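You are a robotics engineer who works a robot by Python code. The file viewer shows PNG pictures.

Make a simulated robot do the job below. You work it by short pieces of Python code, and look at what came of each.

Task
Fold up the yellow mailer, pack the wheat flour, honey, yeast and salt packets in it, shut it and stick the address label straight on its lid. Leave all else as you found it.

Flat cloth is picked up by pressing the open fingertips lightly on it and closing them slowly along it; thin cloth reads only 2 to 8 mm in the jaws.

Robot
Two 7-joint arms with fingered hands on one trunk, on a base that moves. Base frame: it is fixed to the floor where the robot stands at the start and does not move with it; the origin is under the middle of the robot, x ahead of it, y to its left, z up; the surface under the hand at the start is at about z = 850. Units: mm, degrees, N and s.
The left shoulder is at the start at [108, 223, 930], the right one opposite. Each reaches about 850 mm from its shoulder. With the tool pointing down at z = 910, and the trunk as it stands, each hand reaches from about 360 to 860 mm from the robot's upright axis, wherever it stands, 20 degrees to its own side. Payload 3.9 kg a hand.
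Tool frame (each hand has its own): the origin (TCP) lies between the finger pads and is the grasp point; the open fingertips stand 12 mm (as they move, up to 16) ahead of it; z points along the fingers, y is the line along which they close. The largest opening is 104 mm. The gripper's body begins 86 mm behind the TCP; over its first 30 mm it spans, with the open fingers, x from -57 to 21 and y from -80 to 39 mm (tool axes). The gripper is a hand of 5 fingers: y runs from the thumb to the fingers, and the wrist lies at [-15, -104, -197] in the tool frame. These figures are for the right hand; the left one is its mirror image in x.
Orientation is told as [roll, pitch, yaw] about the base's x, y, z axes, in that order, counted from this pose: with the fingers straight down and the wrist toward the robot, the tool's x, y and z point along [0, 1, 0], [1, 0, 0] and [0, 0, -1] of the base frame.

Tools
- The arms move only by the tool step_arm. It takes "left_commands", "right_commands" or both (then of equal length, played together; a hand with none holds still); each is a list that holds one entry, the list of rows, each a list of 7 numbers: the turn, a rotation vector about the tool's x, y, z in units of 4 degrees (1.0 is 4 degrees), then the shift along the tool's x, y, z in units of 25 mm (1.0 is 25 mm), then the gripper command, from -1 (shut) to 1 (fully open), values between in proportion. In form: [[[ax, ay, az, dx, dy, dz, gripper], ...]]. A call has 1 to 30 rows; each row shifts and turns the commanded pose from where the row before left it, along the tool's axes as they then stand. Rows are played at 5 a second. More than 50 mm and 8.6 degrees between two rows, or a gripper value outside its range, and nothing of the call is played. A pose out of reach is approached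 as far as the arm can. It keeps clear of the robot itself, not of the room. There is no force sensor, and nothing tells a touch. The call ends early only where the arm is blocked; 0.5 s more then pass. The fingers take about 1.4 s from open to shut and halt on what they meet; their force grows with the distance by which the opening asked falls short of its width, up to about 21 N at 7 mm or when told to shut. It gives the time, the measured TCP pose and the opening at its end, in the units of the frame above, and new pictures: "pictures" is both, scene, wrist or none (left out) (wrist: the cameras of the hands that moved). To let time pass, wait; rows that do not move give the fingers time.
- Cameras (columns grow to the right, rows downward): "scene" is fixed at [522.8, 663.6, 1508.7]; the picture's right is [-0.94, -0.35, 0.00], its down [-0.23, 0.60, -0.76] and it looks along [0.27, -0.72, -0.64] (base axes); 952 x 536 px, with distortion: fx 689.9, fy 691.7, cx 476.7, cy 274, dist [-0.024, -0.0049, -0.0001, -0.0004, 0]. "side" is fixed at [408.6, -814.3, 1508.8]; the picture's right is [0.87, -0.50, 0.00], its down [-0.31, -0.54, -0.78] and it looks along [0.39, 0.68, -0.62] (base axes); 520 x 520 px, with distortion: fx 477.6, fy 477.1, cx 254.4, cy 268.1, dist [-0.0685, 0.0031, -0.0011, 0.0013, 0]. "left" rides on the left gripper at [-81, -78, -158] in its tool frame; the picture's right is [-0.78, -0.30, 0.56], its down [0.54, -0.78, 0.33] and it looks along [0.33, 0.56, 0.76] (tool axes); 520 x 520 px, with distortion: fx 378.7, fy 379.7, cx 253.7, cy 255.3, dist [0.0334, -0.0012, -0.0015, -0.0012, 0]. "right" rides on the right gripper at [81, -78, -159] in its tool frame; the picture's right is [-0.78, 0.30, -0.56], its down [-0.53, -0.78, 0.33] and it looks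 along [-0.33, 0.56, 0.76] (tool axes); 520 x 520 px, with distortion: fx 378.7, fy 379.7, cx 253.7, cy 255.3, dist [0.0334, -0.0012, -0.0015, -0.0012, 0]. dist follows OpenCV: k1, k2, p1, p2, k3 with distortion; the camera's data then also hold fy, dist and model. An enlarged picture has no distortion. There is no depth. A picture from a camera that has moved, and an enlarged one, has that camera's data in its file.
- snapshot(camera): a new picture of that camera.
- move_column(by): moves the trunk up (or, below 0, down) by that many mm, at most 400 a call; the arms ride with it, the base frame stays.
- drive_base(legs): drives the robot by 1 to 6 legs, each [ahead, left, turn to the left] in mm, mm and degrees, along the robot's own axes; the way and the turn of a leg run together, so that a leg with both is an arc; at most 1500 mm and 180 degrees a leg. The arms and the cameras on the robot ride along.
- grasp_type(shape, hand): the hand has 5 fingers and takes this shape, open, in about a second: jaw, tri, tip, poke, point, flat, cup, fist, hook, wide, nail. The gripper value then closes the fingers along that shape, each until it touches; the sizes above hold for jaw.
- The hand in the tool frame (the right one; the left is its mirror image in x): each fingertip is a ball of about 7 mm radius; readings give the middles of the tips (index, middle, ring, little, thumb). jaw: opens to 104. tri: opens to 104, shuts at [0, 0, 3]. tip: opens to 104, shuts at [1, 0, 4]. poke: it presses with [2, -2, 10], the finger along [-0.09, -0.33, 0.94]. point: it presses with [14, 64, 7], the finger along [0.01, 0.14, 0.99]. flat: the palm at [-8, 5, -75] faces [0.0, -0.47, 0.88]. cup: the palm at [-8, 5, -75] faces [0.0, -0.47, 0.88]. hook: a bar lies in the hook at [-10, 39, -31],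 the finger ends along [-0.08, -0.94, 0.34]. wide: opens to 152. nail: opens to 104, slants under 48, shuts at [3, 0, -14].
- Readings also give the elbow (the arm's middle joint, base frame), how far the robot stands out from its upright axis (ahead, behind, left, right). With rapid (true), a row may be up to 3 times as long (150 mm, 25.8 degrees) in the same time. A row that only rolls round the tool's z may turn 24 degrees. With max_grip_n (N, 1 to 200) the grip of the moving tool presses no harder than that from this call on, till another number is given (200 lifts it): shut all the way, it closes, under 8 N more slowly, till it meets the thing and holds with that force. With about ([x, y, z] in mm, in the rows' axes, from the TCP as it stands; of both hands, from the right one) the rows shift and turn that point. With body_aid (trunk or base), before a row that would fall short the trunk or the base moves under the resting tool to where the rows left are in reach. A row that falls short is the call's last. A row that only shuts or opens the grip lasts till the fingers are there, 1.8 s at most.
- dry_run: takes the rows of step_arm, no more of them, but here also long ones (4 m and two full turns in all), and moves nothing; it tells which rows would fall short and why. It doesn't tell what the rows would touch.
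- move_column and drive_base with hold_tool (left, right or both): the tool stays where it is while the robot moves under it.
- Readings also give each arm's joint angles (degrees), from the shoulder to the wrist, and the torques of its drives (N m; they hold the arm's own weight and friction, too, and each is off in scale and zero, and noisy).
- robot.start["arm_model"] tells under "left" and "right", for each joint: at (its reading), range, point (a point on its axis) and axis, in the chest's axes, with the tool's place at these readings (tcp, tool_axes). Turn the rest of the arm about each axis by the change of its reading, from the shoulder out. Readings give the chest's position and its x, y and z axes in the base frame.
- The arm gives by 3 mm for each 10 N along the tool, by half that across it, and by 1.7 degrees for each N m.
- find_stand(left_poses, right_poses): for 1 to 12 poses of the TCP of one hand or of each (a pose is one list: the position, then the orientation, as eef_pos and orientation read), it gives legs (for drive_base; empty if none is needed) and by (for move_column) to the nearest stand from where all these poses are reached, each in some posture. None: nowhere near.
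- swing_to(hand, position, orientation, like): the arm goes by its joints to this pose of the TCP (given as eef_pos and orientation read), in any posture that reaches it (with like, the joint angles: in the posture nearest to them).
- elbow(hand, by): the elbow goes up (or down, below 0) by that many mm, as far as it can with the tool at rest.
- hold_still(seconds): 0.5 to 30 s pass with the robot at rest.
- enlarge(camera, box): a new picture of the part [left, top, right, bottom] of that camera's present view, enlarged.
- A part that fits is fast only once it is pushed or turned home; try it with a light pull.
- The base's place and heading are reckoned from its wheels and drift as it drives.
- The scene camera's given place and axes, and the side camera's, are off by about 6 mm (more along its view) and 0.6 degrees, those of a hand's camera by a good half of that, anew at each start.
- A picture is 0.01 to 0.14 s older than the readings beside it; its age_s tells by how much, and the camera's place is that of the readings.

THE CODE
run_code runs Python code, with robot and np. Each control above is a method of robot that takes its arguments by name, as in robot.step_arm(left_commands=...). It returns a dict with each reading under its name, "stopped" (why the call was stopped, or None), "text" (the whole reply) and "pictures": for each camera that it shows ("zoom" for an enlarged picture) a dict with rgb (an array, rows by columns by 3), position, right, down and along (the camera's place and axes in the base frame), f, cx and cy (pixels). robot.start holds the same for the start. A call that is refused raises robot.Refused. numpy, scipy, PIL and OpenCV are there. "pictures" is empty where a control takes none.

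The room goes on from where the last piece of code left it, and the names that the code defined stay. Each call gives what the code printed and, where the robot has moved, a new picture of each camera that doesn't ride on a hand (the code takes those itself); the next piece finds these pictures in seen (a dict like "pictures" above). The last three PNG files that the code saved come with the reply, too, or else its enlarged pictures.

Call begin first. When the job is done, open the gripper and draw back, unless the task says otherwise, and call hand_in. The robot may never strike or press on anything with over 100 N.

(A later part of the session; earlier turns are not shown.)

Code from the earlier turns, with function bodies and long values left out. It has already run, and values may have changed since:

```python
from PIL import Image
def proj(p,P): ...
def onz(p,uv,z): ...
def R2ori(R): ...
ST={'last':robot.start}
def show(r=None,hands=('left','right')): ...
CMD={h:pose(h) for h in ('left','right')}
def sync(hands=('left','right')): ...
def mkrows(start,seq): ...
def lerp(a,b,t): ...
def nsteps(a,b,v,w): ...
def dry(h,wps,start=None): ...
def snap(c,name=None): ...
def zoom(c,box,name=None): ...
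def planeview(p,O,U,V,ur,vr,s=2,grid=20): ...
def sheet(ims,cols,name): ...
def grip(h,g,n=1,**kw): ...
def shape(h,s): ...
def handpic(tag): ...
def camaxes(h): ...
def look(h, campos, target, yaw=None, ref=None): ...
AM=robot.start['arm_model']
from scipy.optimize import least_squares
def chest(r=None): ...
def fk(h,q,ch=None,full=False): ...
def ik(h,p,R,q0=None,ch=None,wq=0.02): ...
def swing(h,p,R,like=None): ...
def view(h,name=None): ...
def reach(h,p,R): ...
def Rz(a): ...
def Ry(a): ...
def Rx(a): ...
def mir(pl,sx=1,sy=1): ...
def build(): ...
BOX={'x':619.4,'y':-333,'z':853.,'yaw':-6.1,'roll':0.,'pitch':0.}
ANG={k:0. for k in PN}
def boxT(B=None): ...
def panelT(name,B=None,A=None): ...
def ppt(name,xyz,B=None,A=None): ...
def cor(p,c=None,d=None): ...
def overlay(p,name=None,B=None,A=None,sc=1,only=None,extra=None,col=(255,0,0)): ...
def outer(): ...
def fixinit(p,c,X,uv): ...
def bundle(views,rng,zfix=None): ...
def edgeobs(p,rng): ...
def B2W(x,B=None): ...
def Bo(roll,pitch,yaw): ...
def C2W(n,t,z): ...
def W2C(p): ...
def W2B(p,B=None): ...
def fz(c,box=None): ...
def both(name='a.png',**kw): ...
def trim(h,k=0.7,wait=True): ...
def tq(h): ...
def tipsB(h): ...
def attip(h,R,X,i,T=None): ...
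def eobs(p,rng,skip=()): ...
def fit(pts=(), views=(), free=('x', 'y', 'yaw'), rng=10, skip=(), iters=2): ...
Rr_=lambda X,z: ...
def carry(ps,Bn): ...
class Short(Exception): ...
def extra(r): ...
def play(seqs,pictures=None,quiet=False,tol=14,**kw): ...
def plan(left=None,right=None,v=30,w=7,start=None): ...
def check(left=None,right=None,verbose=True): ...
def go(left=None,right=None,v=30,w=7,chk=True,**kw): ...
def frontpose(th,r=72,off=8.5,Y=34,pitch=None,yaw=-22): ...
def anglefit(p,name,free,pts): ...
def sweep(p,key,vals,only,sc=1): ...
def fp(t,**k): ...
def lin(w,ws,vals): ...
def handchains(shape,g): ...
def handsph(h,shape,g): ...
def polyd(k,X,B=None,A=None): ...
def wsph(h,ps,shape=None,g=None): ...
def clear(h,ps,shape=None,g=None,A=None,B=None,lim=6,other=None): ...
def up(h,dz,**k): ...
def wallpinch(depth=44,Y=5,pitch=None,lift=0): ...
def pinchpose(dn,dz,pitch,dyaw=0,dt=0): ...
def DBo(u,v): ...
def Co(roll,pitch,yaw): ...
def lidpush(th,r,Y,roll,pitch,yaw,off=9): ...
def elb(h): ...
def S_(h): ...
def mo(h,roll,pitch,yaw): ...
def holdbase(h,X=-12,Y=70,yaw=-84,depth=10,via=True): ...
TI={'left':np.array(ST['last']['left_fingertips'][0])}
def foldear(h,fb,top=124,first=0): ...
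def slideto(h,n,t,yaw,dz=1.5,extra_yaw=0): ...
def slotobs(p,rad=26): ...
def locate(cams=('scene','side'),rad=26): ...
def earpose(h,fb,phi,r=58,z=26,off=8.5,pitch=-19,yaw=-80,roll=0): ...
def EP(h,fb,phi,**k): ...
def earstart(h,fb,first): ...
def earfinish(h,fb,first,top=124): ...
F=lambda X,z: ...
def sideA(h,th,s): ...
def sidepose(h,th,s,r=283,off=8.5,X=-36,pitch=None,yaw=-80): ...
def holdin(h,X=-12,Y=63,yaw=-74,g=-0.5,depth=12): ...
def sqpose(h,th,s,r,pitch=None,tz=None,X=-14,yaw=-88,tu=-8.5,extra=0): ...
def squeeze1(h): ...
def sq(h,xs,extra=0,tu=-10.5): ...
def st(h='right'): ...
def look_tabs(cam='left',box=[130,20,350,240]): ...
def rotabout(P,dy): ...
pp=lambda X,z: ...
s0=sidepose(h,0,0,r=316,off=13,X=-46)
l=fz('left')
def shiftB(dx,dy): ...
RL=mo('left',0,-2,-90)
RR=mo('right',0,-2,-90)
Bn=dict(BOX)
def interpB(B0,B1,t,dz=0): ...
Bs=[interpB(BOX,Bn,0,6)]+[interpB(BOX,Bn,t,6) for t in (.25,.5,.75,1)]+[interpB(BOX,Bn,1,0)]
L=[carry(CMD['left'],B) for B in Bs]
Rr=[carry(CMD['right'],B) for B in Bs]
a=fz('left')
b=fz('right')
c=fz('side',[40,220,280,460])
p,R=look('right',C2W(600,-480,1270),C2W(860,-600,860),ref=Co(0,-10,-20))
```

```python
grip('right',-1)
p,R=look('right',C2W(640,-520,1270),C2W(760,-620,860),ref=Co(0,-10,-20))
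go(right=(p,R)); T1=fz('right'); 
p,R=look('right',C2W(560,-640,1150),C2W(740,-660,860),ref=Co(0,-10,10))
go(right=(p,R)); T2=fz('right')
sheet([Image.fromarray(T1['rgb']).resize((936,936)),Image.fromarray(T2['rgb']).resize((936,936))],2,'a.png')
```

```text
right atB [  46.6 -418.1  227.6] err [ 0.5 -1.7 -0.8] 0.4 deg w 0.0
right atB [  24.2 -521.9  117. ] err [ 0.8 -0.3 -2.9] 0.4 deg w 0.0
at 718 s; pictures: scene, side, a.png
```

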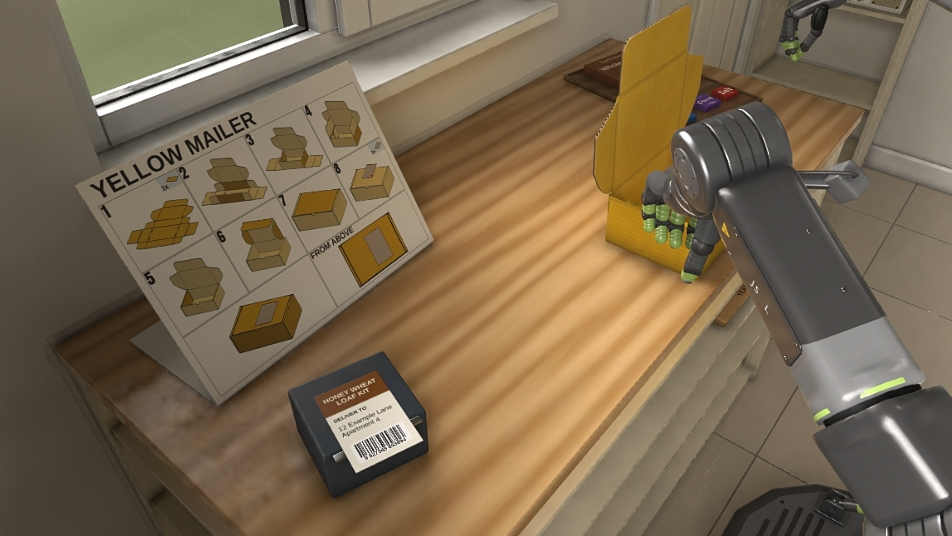

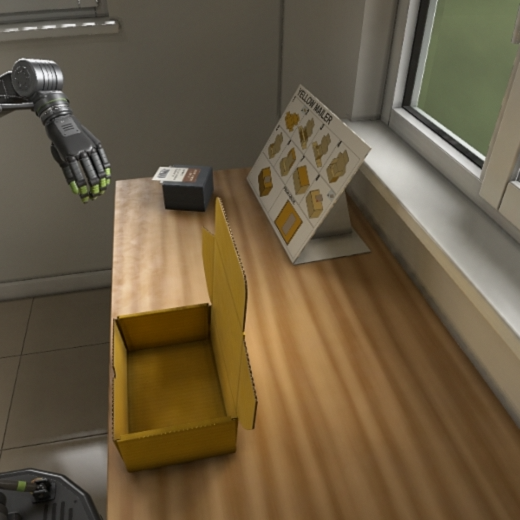

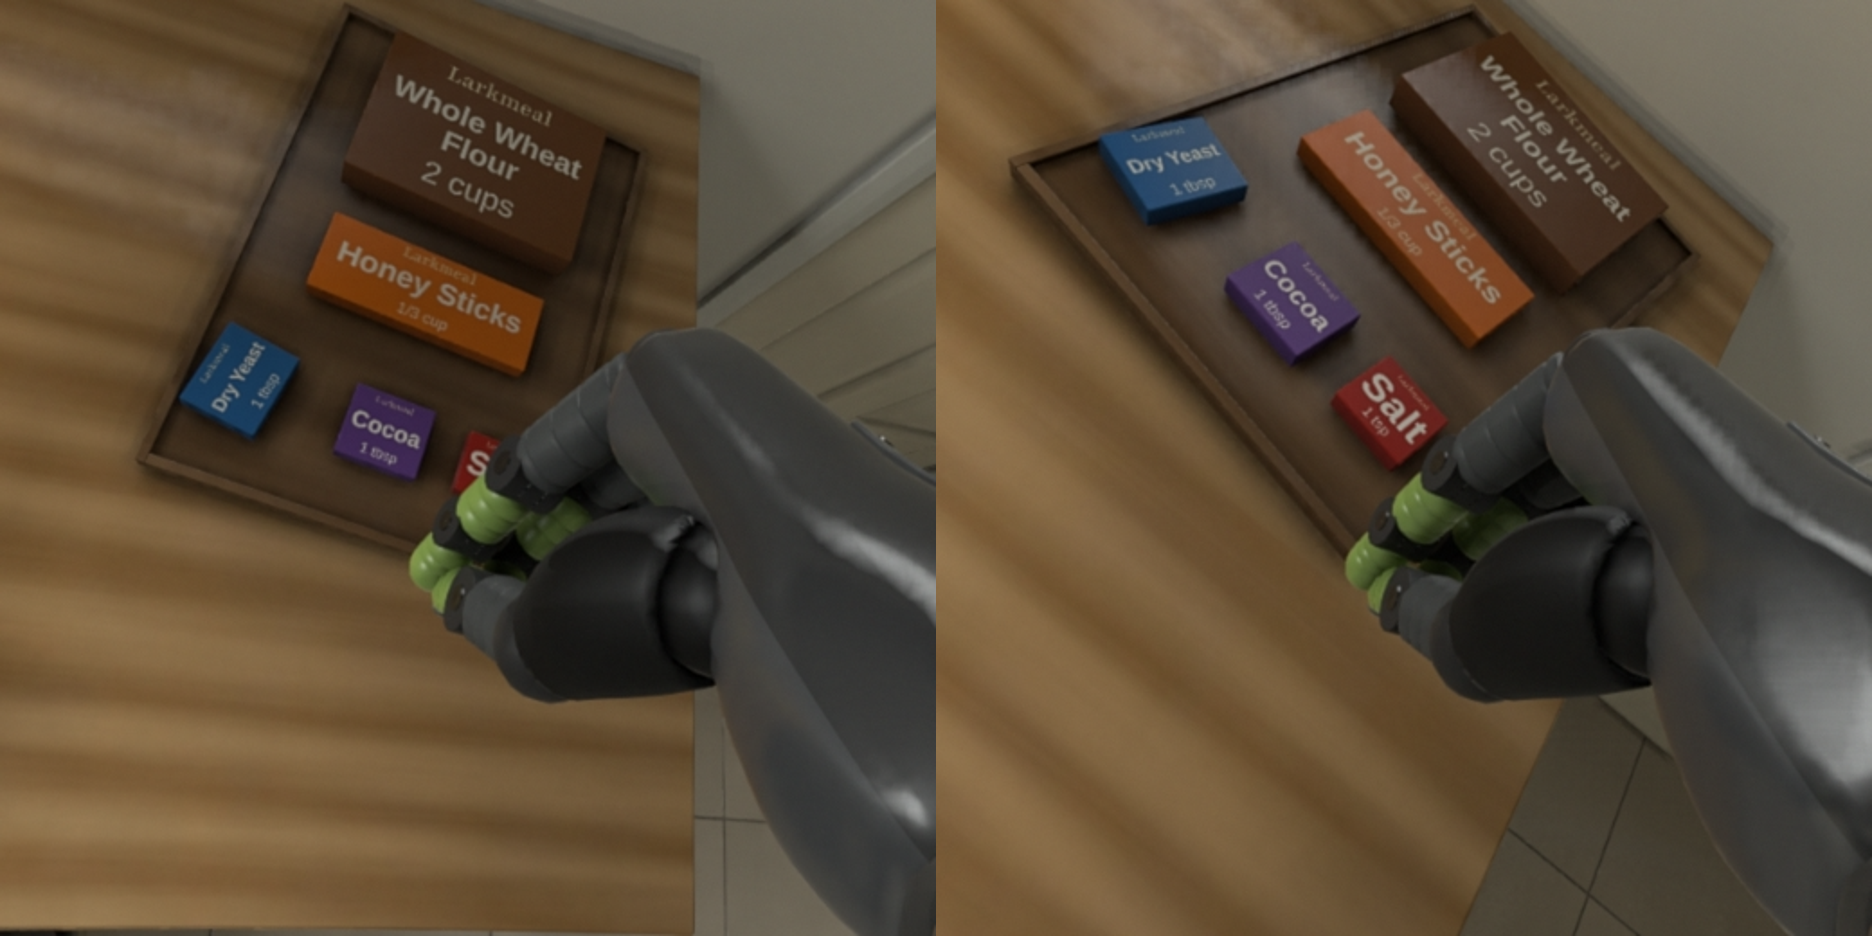

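```python
def px(u,v,off=0): return ((u-off+.5)/1.8-.5,(v+.5)/1.8-.5)
D={'flour':([(396,31),(607,128),(570,264),(343,158)],[(1507,31),(1669,207),(1573,281),(1402,76)]),
'honey':([(334,211),(544,293),(526,371),(307,284)],[(1369,111),(1533,295),(1473,342),(1302,135)]),
'yeast':([(233,321),(299,361),(250,435),(180,396)],[(1204,116),(1248,184),(1146,210),(1100,135)]),
'cocoa':([(357,384),(436,405),(418,477),(334,452)],[(1293,241),(1360,313),(1293,359),(1227,281)]),
'salt':([(468,432),None,None,(452,489)],[(1388,356),(1447,420),(1394,464),(1333,397)]),
'tray':([(347,4),(648,150),None,(137,459)],[(1472,5),(1699,253),None,(1009,160)])}
def boxc(x): # n,t,ztop,yaw(counter),L(along t),W(along n)
    c=np.array([[1,1],[1,-1],[-1,-1],[-1,1]])*[x[5]/2,x[4]/2]; a=np.radians(x[3]); c=c@np.array([[np.cos(a),np.sin(a)],[-np.sin(a),np.cos(a)]])+x[:2]
    return np.array([C2W(n,t,x[2]) for n,t in c])
PK={}
for k,(a,b) in D.items():
    def f(x):
        X=boxc(x); r=[]
        for P_,uv,off in ((T1,a,0),(T2,b,936)):
            for i,u in enumerate(uv):
                if u: r.append(proj(P_,X[i])[0]-px(*u,off))
        return np.concatenate(r)
    s=least_squares(f,[850,-600,870,-10,100,60]); PK[k]=s.x; print(k,s.x.round(1),np.abs(s.fun).max().round(1))
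```

```text
flour [ 986.  -609.1  876.9  -11.3  165.7  118.8] 3.7
honey [ 870.2 -585.5  869.3  -11.   149.3   58. ] 3.3
yeast [ 786.3 -480.2  871.3  -20.8   44.4   55.5] 0.9
cocoa [ 770.5 -568.4  868.9   -8.6   50.6   47.4] 3.1
salt [ 756.1 -639.7  867.9  -10.2   43.9   40.6] 0.7
tray [ 882.2 -588.4  863.4  -11.   245.2  357.9] 1.9
at 718 s; pictures: none, as the robot has not moved
```

```python
def PO(p,R): return [float(x) for x in p]+[float(x) for x in R2ori(R)]
Ps=[PO(C2W(986,-609,868),Co(0,0,-11)),PO(C2W(986,-609,960),Co(0,0,-11)),PO(C2W(756,-640,865),Co(0,0,-11)),PO(C2W(612,-150,875),Co(0,0,0)),PO(C2W(612,-150,1000),Co(0,0,0))]
for sub in (Ps,Ps[:3],Ps[:2]):
    r=robot.find_stand(right_poses=sub); print(r['text'])
print(W2C(np.array([69.1,-131.3,0])))
a=fz('side'); b=fz('scene')
for P_,uv in ((a,(100,508)),(a,(60,478)),(a,(25,468)),(b,(725,520)),(b,(760,494))):
    for z in (150,250,320): print(uv,z,W2C(onz(P_,uv,z)))
```

```text
legs: [[75.0, -300.0, 0.0], [0.0, 0.0, 60.0]]
by: 0.0
legs: [[75.0, -300.0, 0.0], [0.0, 0.0, 60.0]]
by: 0.0
legs: [[75.0, -300.0, 0.0], [0.0, 0.0, 60.0]]
by: 0.0
[ 105.6 -104.3    0. ]
(100, 508) 150 [338.   39.5 150. ]
(100, 508) 250 [360.  -11.7 250. ]
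(100, 508) 320 [375.4 -47.6 320. ]
(60, 478) 150 [217.2 156.  150. ]
(60, 478) 250 [248.   96.2 250. ]
(60, 478) 320 [269.7  54.3 320. ]
(25, 468) 150 [107.2 209.8 150. ]
(25, 468) 250 [146.1 146.  250. ]
(25, 468) 320 [173.4 101.4 320. ]
(725, 520) 150 [ 379.1 -179.6  150. ]
(725, 520) 250 [ 372.9 -108.3  250. ]
(725, 520) 320 [368.6 -58.5 320. ]
(760, 494) 150 [ 343.7 -290.4  150. ]
(760, 494) 250 [ 340.1 -211.1  250. ]
(760, 494) 320 [ 337.6 -155.5  320. ]
at 718 s; pictures: scene, side
```

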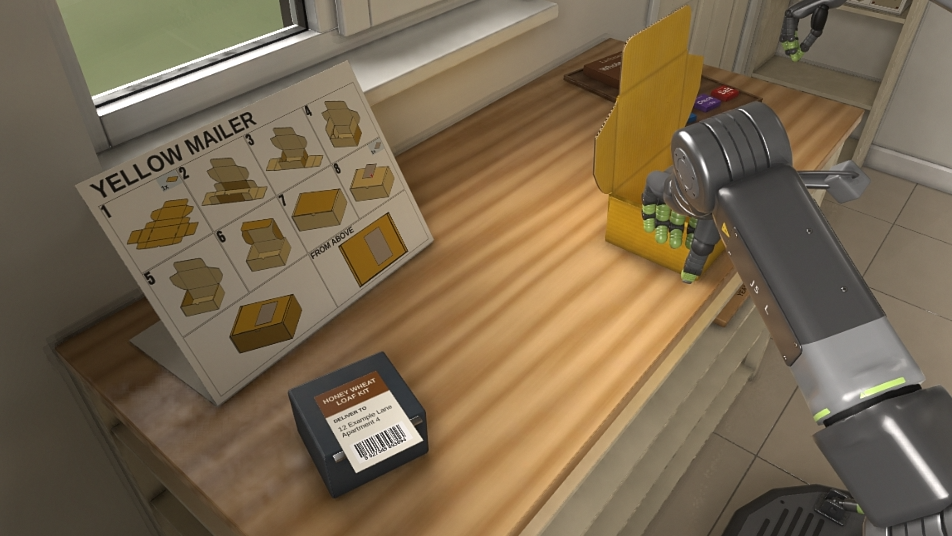

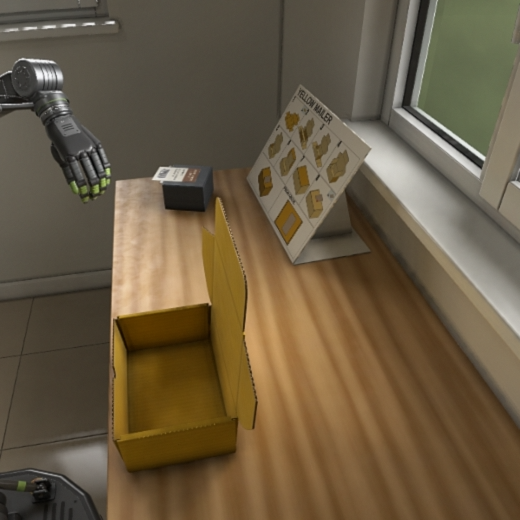

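```python
ANG.update(lid=-5.5,dustL=7,dustR=0)
def dustA(h,beta,lid=None):
    A={**ANG,'dust'+('L' if h=='left' else 'R'):beta}
    if lid is not None: A['lid']=lid
    return A
def dustpose(h,beta,s=54,d=50,off=8.5,lid=None,pitch=-42,yaw=-80,roll=0):
    A=dustA(h,beta,lid); X=ppt('dust'+('L' if h=='left' else 'R'),(162.07+s,S_(h)*(111.36+d),-1.5-off),None,A)
    return attip(h,mo(h,roll,pitch,yaw),X,0,TI[h]),A
print(np.array(AM['left']['range']).tolist())
for h in ('left','right'):
    o='right' if h=='left' else 'left'
    oth=wsph(o,(B2W([-12,63*S_(o),10.8]),mo(o,0,0,-74)),'jaw',-0.5); q=None
    for beta,kw in [(5,dict(d=105,off=18)),(5,dict(off=18)),(5,{}),(20,dict(lid=5)),(35,dict(lid=13)),(60,dict(lid=7)),(80,dict(lid=0)),(98,dict(lid=-3))]:
        ps,A=dustpose(h,beta,**kw); q,e,er=ik(h,*ps,q0=q); print(h,beta,q.round(0),round(e,1),round(er,1),clear(h,ps,'point',1,A=A,other=oth))
    print(clear(o,(B2W([-12,63*S_(o),10.8]),mo(o,0,0,-74)),'jaw',-0.5,A=dustA(h,35,13)))
```

```text
[[-66.0, 170.0], [-23.0, 147.0], [-147.0, 147.0], [2.0, 144.0], [-164.0, 164.0], [-115.0, 115.0], [-172.0, 172.0]]
left 5 [ 70.  37. -47.  45. 135. -82. -85.] 0.0 0.0 []
left 5 [ 67.  32. -41.  51. 128. -76. -79.] 0.0 0.0 []
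left 5 [ 63.  32. -36.  55. 124. -77. -77.] 0.0 0.0 ['index1-dustL(out) 5', 'index2-dustL(out) -1', 'index3-dustL(out) -1']
left 20 [ 58.  35. -32.  64. 122. -75. -73.] 0.0 0.0 ['index2-dustL(out) 5', 'index3-dustL(out) 1']
left 35 [ 53.  36. -28.  71. 120. -74. -70.] 0.0 0.0 ['index3-dustL(out) 0']
left 60 [ 51.  35. -26.  76. 117. -72. -67.] 0.0 0.0 ['index3-dustL(out) -1']
left 80 [ 50.  34. -26.  78. 115. -71. -64.] 0.0 0.0 ['index3-dustL(out) -1']
left 98 [ 50.  32. -25.  79. 113. -71. -63.] 0.0 0.0 ['index3-dustL(out) -1']
['index3-base(in) -0', 'middle3-base(in) -0', 'ring3-base(in) 4', 'thumb3-base(in) 0', 'thumb1-innerR(out) 5', 'index3-table 3', 'middle3-table 3', 'thumb3-table 3']
right 5 [  82.   32.  -46.   10.  129. -103.  -98.] 0.8 0.3 []
right 5 [ 71.  35. -39.  34. 128. -91. -87.] 0.0 0.0 ['index2-dustR(out) 6']
right 5 [ 68.  36. -35.  41. 126. -90. -84.] 0.0 0.0 ['index1-dustR(out) 4', 'index2-dustR(out) -3', 'index3-dustR(out) -3']
right 20 [ 61.  40. -30.  52. 125. -87. -80.] 0.0 0.0 ['index2-dustR(out) 3', 'index3-dustR(out) -1']
right 35 [ 55.  41. -26.  60. 125. -85. -77.] 0.0 0.0 ['index3-dustR(out) -1']
right 60 [ 52.  42. -23.  67. 123. -83. -74.] 0.0 0.0 ['index3-dustR(out) -2']
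right 80 [ 51.  40. -21.  70. 121. -82. -71.] 0.0 0.0 ['index3-dustR(out) -2']
right 98 [ 50.  39. -21.  72. 119. -80. -69.] 0.0 0.0 ['index3-dustR(out) -2']
['index3-base(in) -0', 'middle3-base(in) -0', 'ring3-base(in) 4', 'thumb3-base(in) 0', 'thumb1-innerL(out) 5', 'index3-table 3', 'middle3-table 3', 'thumb3-table 3']
at 718 s; pictures: none, as the robot has not moved
```

```python
go(right=[(C2W(560,-450,1060),Co(0,-10,20)),(B2W([-30,-130,190]),mo('right',0,0,-74),-0.5)])
holdin('right')
h='left'; shape(h,'point'); TI[h]=np.array(ST['last'][h+'_fingertips'][0]); print(TI)
DP=lambda h,b,**k: dustpose(h,b,yaw=-76,pitch=-44,**k)[0]
s0=DP(h,5,d=112,off=22)
go(left=[(s0[0]+[0,0,30]+boxT()[0]@[-30,30,0],s0[1]),s0]); trim(h)
l=fz('left'); sheet([overlay(l),overlay(fz('side',[100,170,300,370])),overlay(fz('scene',[500,80,780,260]))],3,'a.png')
```

```text
right atB [ -29.2 -129.9  190.1] err [0.8 0.1 0.1] 0.3 deg w 24.5
right atB [-12.5 -63.7  32. ] err [-0.5 -0.7 -0.8] 0.2 deg w 24.5
STOPPED: None err 14.8 {'right': [1.3, -0.0, 14.7]}
t 726.8 stopped: None base [69.1, -131.3, -17.9] chest [66.2, -127.6, 1119.2]
  left [516.6, 46.6, 1061.2] [0.1, -5.2, -77.4] w 35.2 jaw q [103.9, 85.0, -73.2, 115.0, 120.7, -74.9, -26.2] elb [311.2, 365.7, 1127.7]
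  right [508.8, -384.5, 866.8] [-0.4, 0.0, 56.3] w 27.2 jaw q [85.9, 45.2, -86.7, 97.5, 98.8, -53.5, -27.2] elb [201.8, -635.2, 1078.1]
Traceback (most recent call last):
  File "code118", line 2, in <module>
    holdin('right')
    ~~~~~~^^^^^^^^^
  File "code77", line 4, in holdin
    go(**{h:[(p+[0,0,125],R,g),(p+[0,0,22],R,g)]}); trim(h); t0=tq(h); go(**{h:(p-[0,0,depth],R)},v=5); print('hold',tq(h)-t0)
                                                                       ~~^^^^^^^^^^^^^^^^^^^^^^^^^^^^^
  File "code36", line 28, in go
    return play(plan(left,right,v,w)[0],**kw)
  File "code35", line 19, in play
    print('STOPPED:',r['stopped'],'err %.1f'%err,{h:(pose(h)[0]-CMD[h][0]).round(1).tolist() for h in seqs}); sync(list(seqs)); show(); raise Short()
                                                                                                                                        ^^^^^^^^^^^^^
Short
at 727 s; pictures: scene, side
```

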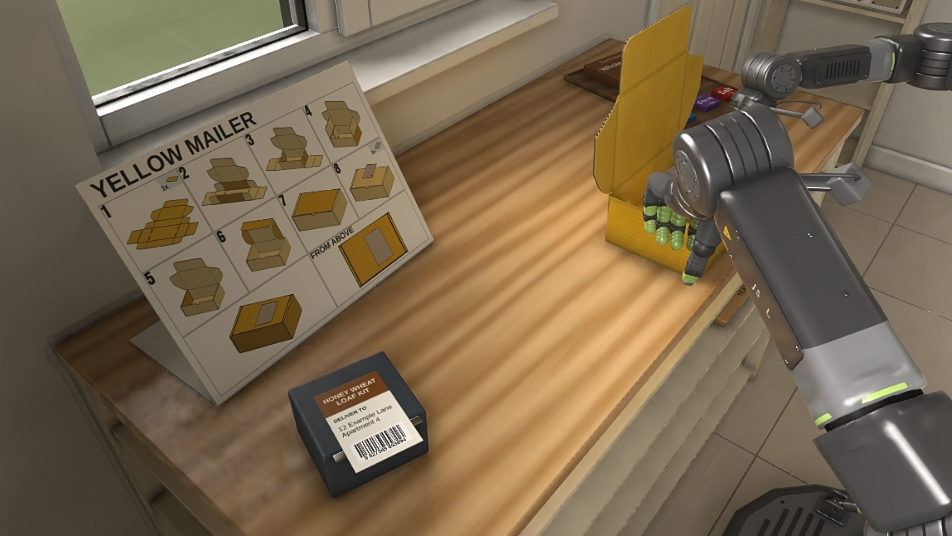

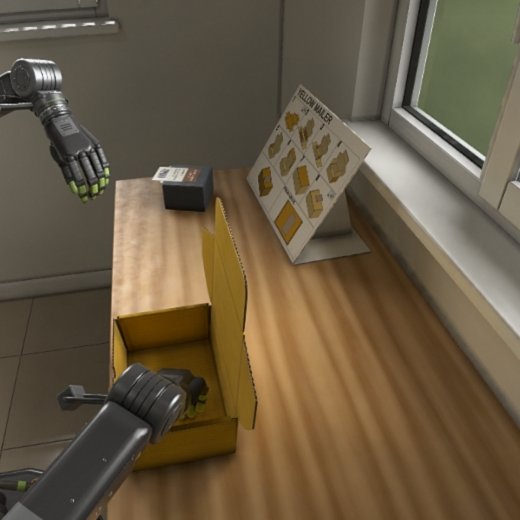

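```python
CMD['right']=(B2W([-12,-63,10.8-12]),mo('right',0,0,-74)); print(tq('right'))
def holdin(h,X=-12,Y=63,yaw=-74,g=-0.5,depth=11):
    R=mo(h,0,0,yaw); p=B2W([X,Y*S_(h),10.8])
    go(**{h:[(p+[0,0,125],R,g),(p+[0,0,22],R,g)]}); trim(h); t0=tq(h); go(**{h:(p-[0,0,depth],R)},v=5,tol=20); print('hold',tq(h)-t0)
h='left'; shape(h,'point'); TI[h]=np.array(ST['last'][h+'_fingertips'][0]); print(TI)
DP=lambda h,b,**k: dustpose(h,b,yaw=-76,pitch=-44,**k)[0]
s0=DP(h,5,d=112,off=22)
go(left=[(s0[0]+[0,0,30]+boxT()[0]@[-30,30,0],s0[1]),s0]); trim(h)
l=fz('left'); sheet([overlay(l),overlay(fz('side',[100,170,300,370])),overlay(fz('scene',[500,80,700,280]))],3,'a.png')
```

```text
[ 5.6 -0.6 -2.3 -0.5 -0.7 -0.6 -0.2]
{'left': array([-14.5,  64.3,   0.1]), 'right': array([12.4, 62.3,  0.2])}
left atB [102.1 274.5  90.4] err [0.  1.2 1.7] 0.2 deg w 96.1
at 731 s; pictures: scene, side
```

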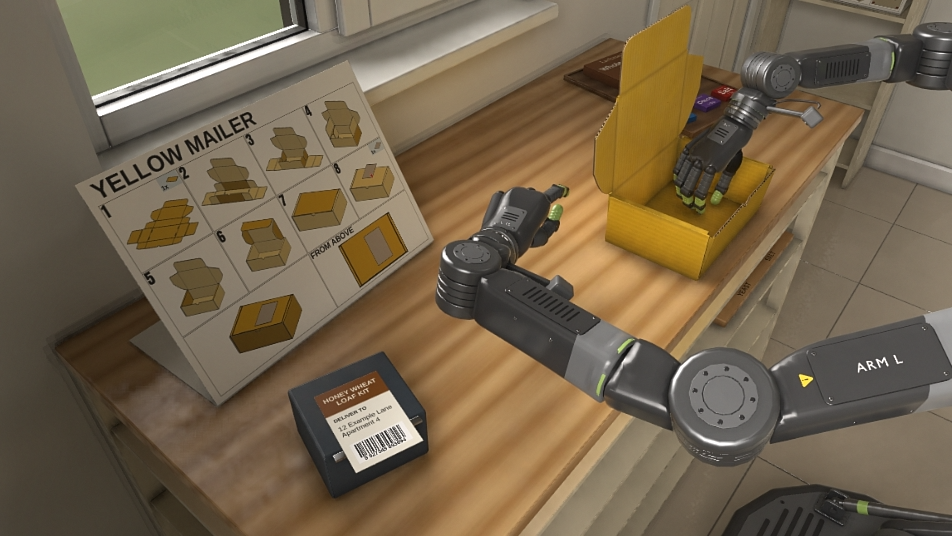

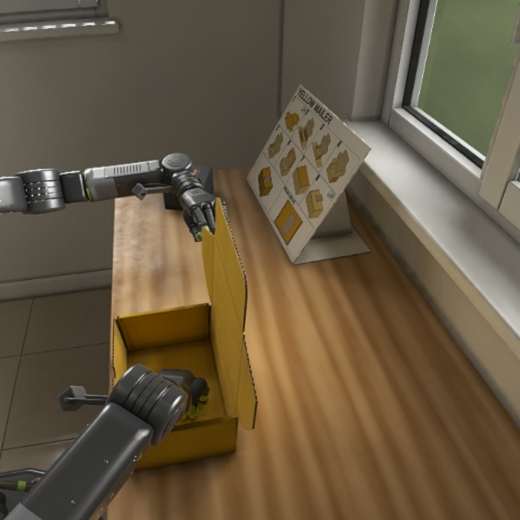

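```python
def ov3(h,name='a.png',sb=[560,0,840,290],db=[100,190,300,480]):
    s=overlay(fz('scene',sb)); 
    sheet([overlay(fz(h)),overlay(fz('side',db)),s.resize((int(s.width*520/s.height),520)).crop((150,0,790,520))],3,name)
ov3('left')
```

```text
at 731 s; pictures: a.png
```

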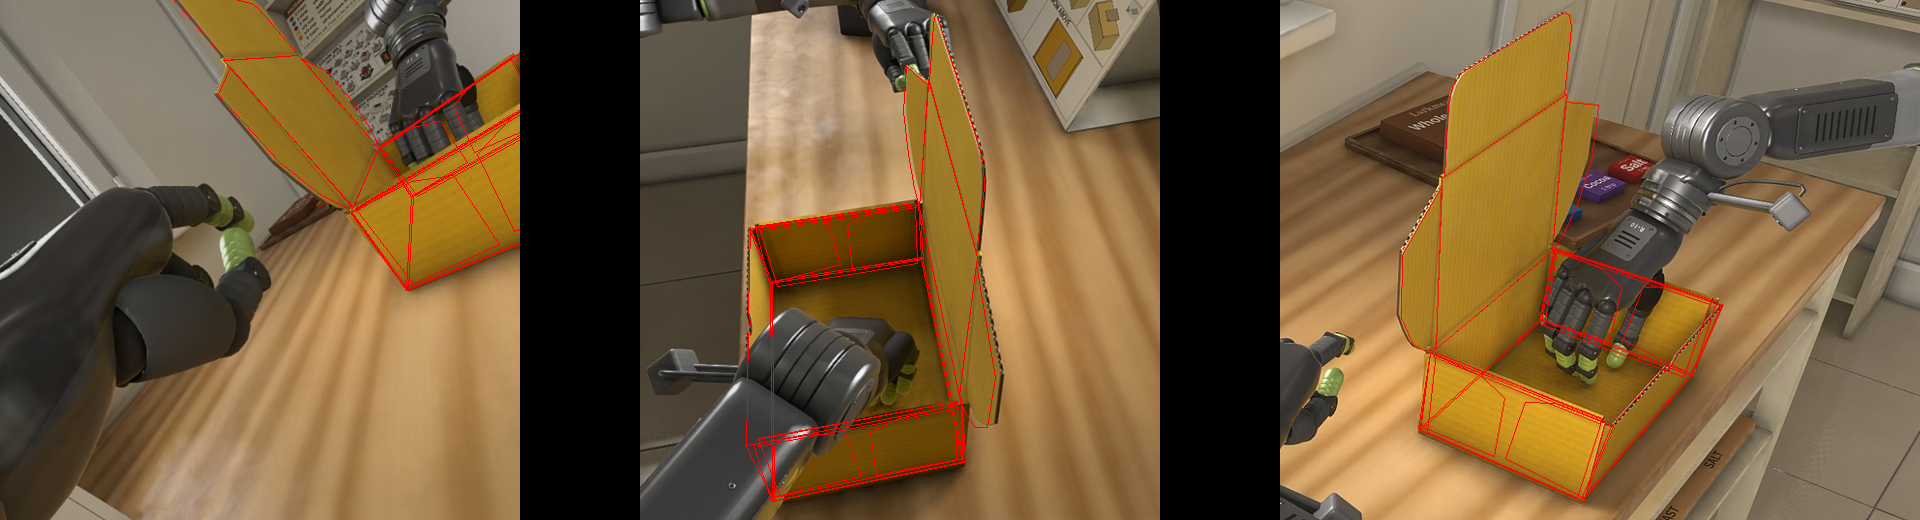

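```python
go(left=DP(h,5,off=20),v=12)
go(left=[DP(h,7),DP(h,20,lid=3),DP(h,35,lid=9),DP(h,48,lid=8),DP(h,60,lid=6)],v=6,w=4); ANG.update(dustL=60,lid=6)
ov3('left')
```

```text
left atB [106.1 209.9  87.8] err [ 0.7 -1.4 -0.5] 0.2 deg w 96.1
left atB [ 40.8 192.6  87.3] err [0.5 0.4 0.5] 0.6 deg w 0.2
at 737 s; pictures: scene, side, a.png
```

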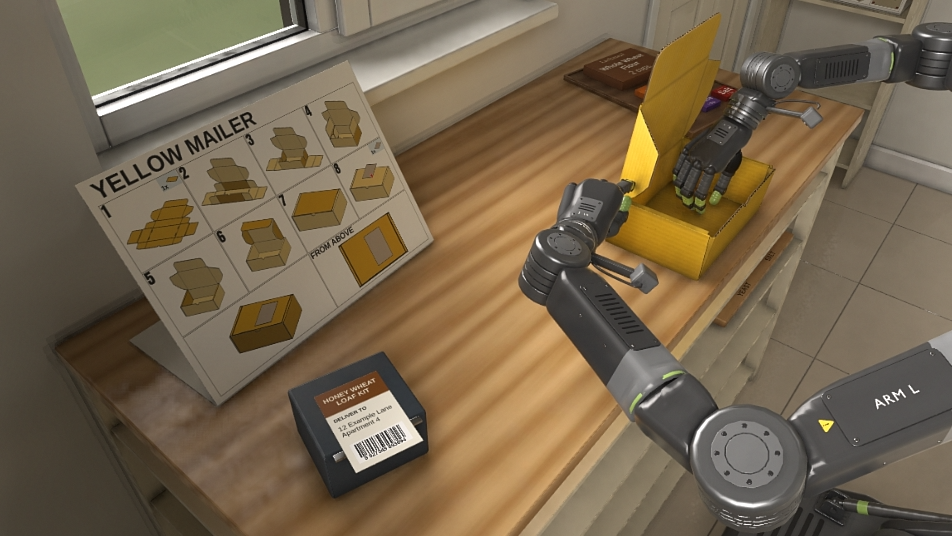

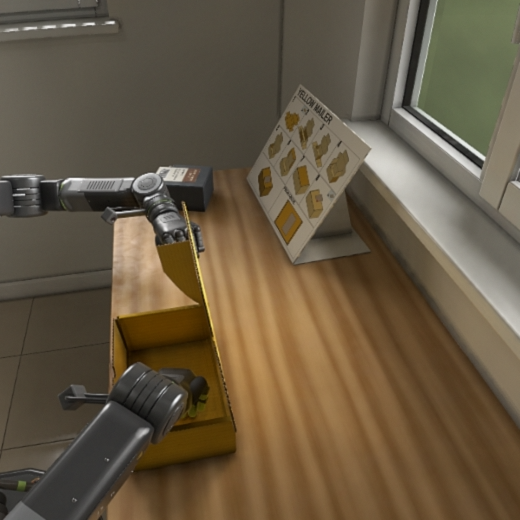

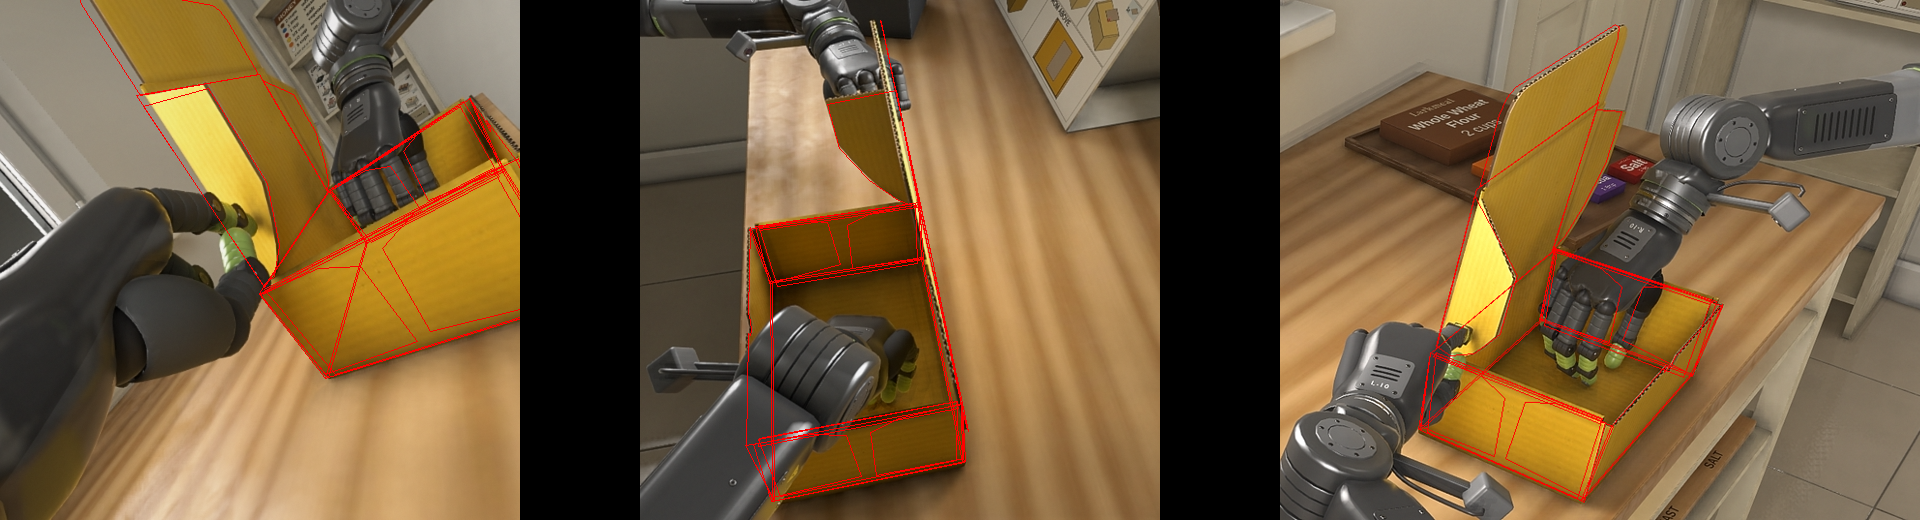

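```python
go(left=[DP(h,72,lid=2),DP(h,85,lid=-3),DP(h,100,lid=-8)],v=6,w=4); ANG.update(dustL=100,lid=-8)
ov3('left','b.png')
go(left=[DP(h,85,lid=-8),DP(h,68,lid=-8),DP(h,60,lid=-8,off=40)],v=10); ANG.update(dustL=67,lid=-6)
ov3('left')
```

```text
left atB [ 43.3 159.3  96.6] err [ 1.1 -0.2 -1.1] 0.1 deg w 0.2
left atB [ 69.7 218.8  92. ] err [ 0.4 -0.7 -1.4] 0.2 deg w 0.2
at 742 s; pictures: scene, side, b.png, a.png
```

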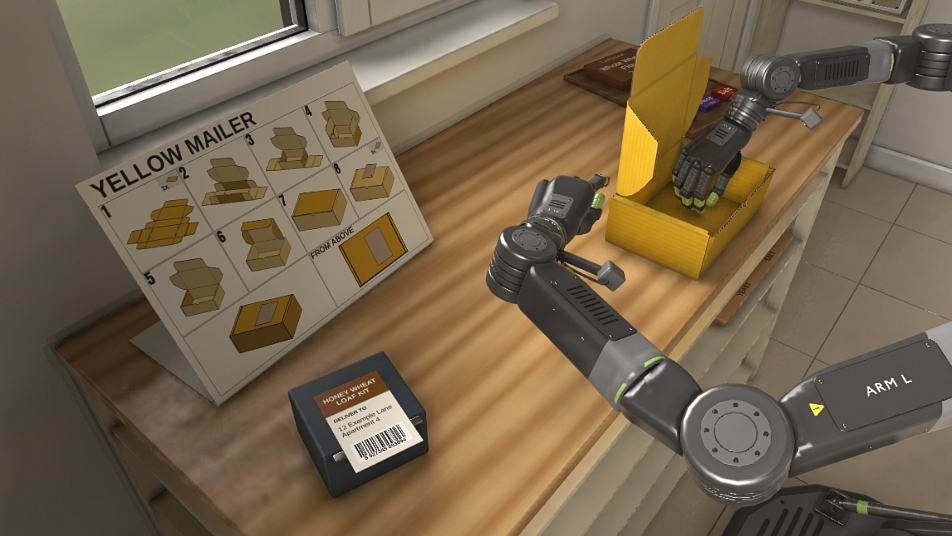

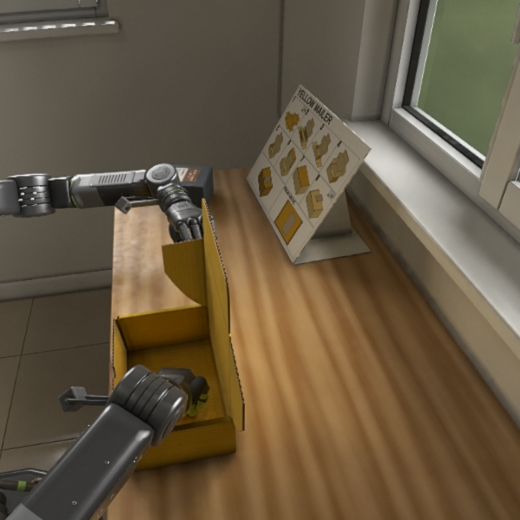

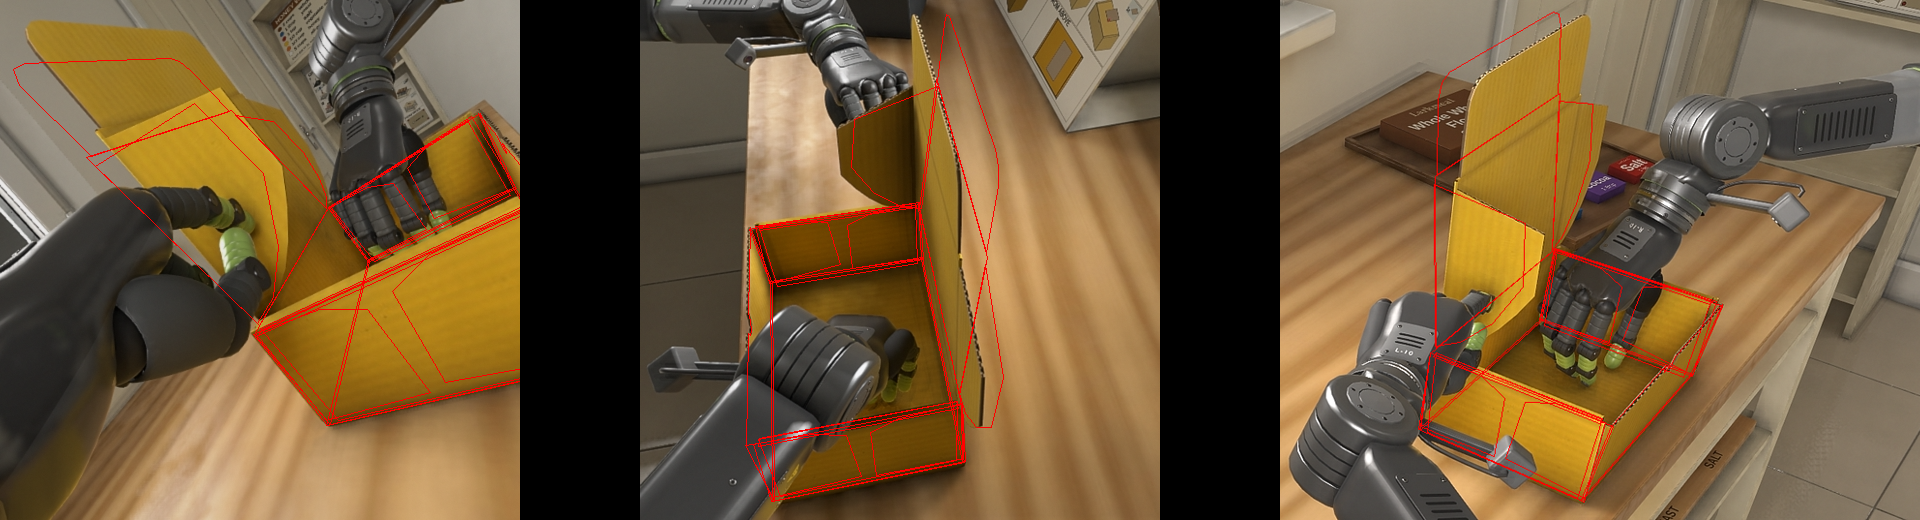

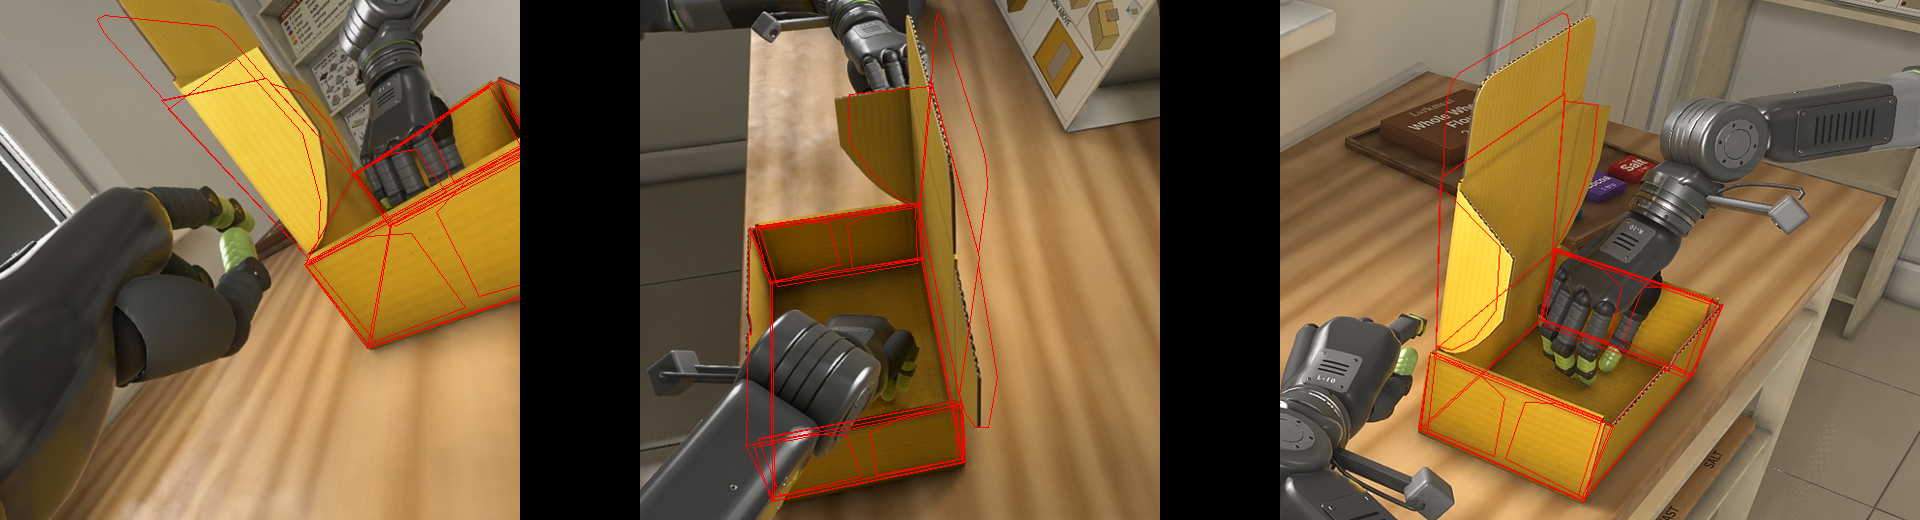

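```python
ANG.update(dustL=64,lid=0)
for X,Y,yaw in ((-10,0,-20),(-10,10,-35),(-15,0,-45),(-5,-10,-30)):
    ps=(B2W([X,Y,10.8]),mo('left',0,0,yaw)); q,e,er=ik('left',*ps)
    print(X,Y,yaw,q.round(0),round(e,1),[c for c in clear('left',ps,'jaw',-0.5,A={**ANG,'lid':18},lim=12) if 'base' not in c and 'table' not in c],
      [c for c in clear('right',DP('right',100),'point',1,A={**ANG,'dustR':100},other=wsph('left',ps,'jaw',-0.5)) if 'OTHER' in c])
up('right',13,v=5); go(right=[(CMD['right'][0]+[0,0,110],None),(B2W([-50,-200,190]),mo('right',0,-20,-70))],left=[(CMD['left'][0]+boxT()[0]@[-40,30,30],None),(B2W([-70,200,200]),mo('left',0,-10,-50))])
```

```text
-10 0 -20 [ 64.  11. -63. 100.  31. -89.  49.] 0.0 [] []
-10 10 -35 [ 63.  16. -60. 101.  40. -82.  33.] 0.0 [] []
-15 0 -45 [ 64.  16. -62.  99.  47. -77.  24.] 0.0 [] []
-5 -10 -30 [ 64.  12. -62.  98.  36. -84.  39.] 0.0 [] []
right atB [-11.  -63.1  12.2] err [ 1.  -0.1  0.4] 0.2 deg w 24.0
left atB [-68.8 198.2 197.8] err [ 1.2 -1.8 -2.2] 0.2 deg w 0.2
right atB [ -51.7 -200.7  189.1] err [-1.7 -0.7 -0.9] 0.1 deg w 24.5
at 746 s; pictures: scene, side
```

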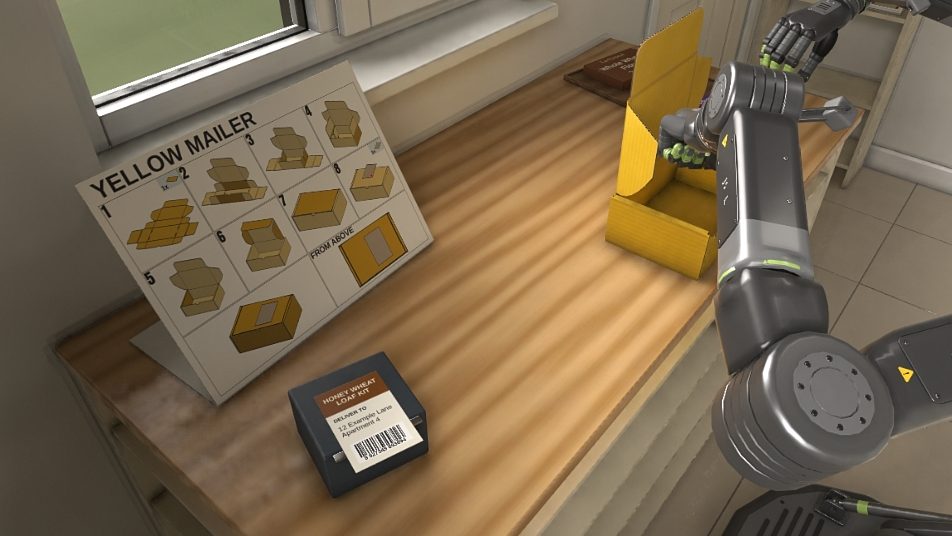

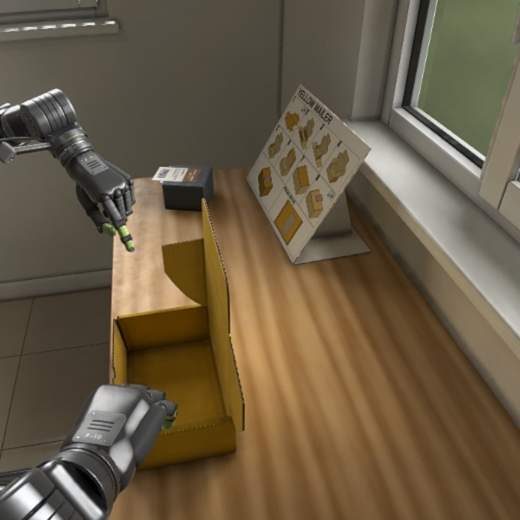

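```python
shape('left','jaw'); grip('left',-0.5); shape('right','point')
h='right'; TI[h]=np.array(ST['last'][h+'_fingertips'][0]); print(TI)
DP=lambda h,b,**k: dustpose(h,b,yaw=-72,pitch=-44,**k)[0]
s0=DP(h,0,d=108,off=24)
print(ik(h,*s0))
go(right=[(B2W([-20,-290,160]),mo('right',0,-35,-70)),(s0[0]+[0,0,20]+boxT()[0]@[-30,-20,0],s0[1]),s0],left=[(B2W([-90,120,200]),mo('left',0,0,-45)),(B2W([-70,10,170]),mo('left',0,0,-45)),(B2W([-15,-10,140]),mo('left',0,0,-45))])
trim(h); holdin('left',X=-15,Y=-10,yaw=-45)
ov3('right')
```

```text
{'left': array([-14.5,  64.3,   0.1]), 'right': array([15. , 68.1, -2.7])}
(array([ 69.9,  41.4, -43.3,  34.2, 136.6, -86.8, -89.6]), np.float64(0.03077862130651109), np.float64(0.015367224297819544))
left atB [-12.8 -10.5 138. ] err [ 2.2 -0.5 -2. ] 0.2 deg w 24.6
right atB [ 107.2 -268.7   85.3] err [ 1.5  0.1 -0. ] 0.1 deg w 0.1
left atB [-13.  -13.   29.5] err [ 2.  -3.  -3.3] 0.3 deg w 24.6
left atB [-14.2 -10.5  12. ] err [ 0.8 -0.5 12.2] 0.4 deg w 26.4
hold [-7.5 -0.6 -9.8 -0.4  0.7 -1.5 -0.3]
at 758 s; pictures: scene, side, a.png
```

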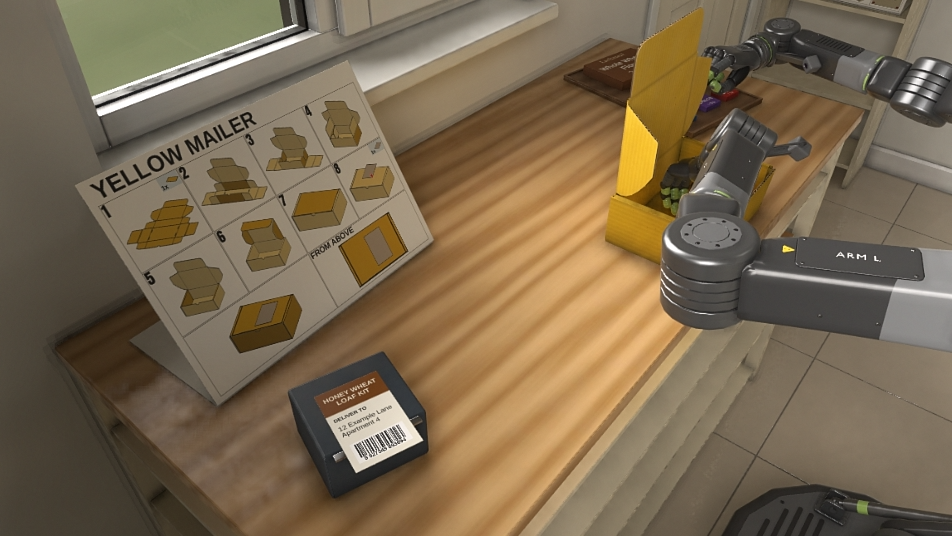

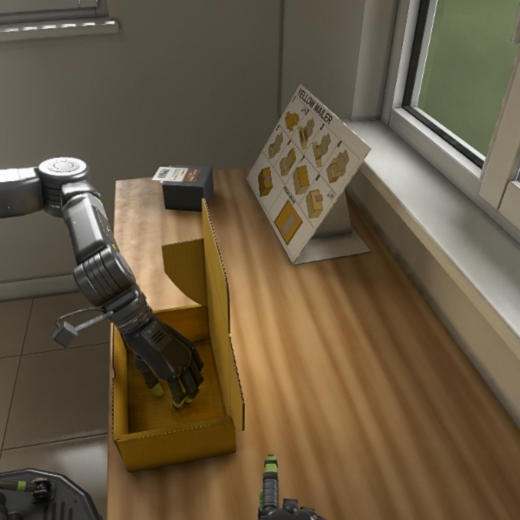

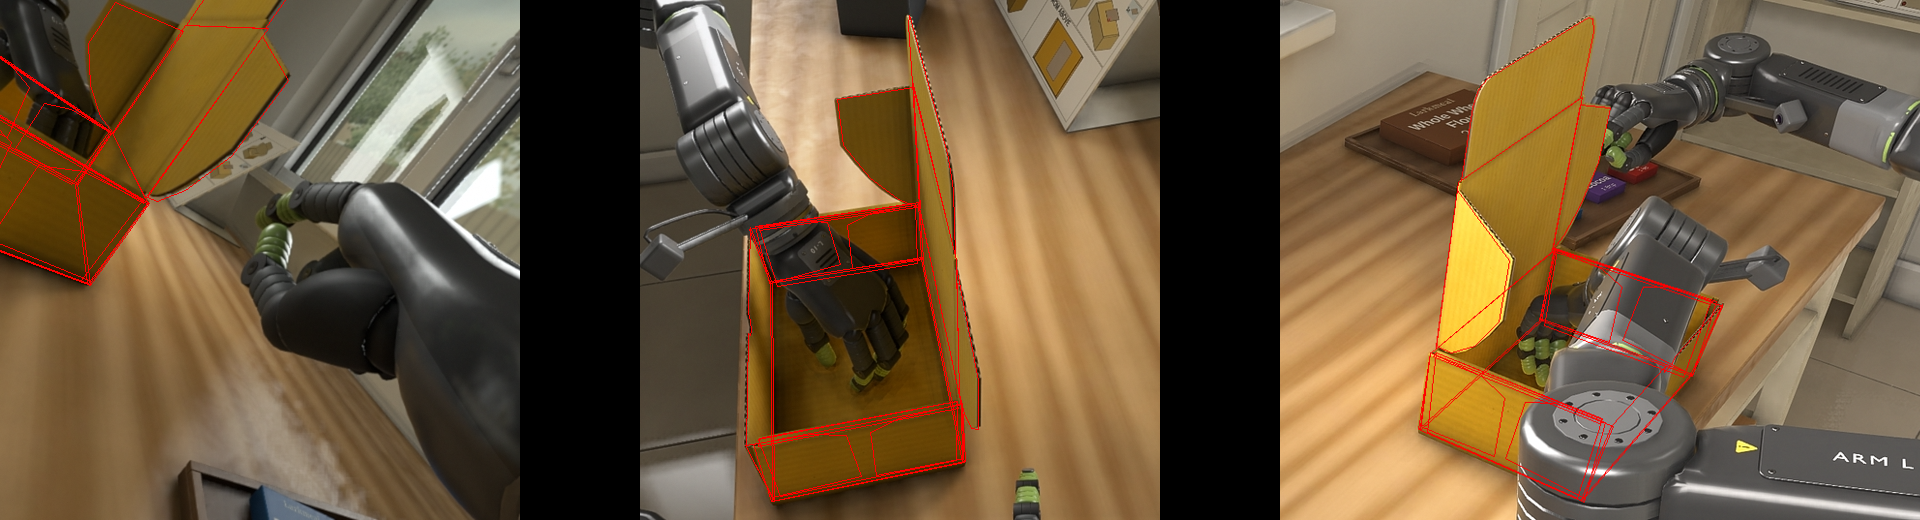

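```python
TI[h]=np.array(ST['last'][h+'_fingertips'][0]); print(TI[h])
go(right=DP(h,0,off=22),v=12)
go(right=[DP(h,2),DP(h,18,lid=6),DP(h,35,lid=10),DP(h,48,lid=9),DP(h,60,lid=6)],v=6,w=4); ANG.update(dustR=60,lid=7)
ov3('right','c.png')
go(right=[DP(h,72,lid=2),DP(h,85,lid=-3),DP(h,100,lid=-8)],v=6,w=4); ANG.update(dustR=100,lid=0)
ov3('right','b.png')
go(right=[DP(h,85,lid=-8),DP(h,68,lid=-8),DP(h,60,lid=-8,off=40)],v=10); ANG.update(dustR=64,lid=0)
ov3('right')
```

```text
[13.5 63.1  0.5]
right atB [ 101.6 -210.2   90.8] err [-1.  -1.2 -0.3] 0.2 deg w 0.1
right atB [  34.7 -192.1   87.1] err [-1.4 -0.7 -0.8] 0.5 deg w 95.7
right atB [  36.3 -158.8   99.9] err [-1.7 -0.1  1.1] 0.2 deg w 95.7
right atB [  64.3 -218.2   94.7] err [-0.8  0.4  0.2] 0.1 deg w 0.3
at 769 s; pictures: scene, side, c.png, b.png, a.png
```

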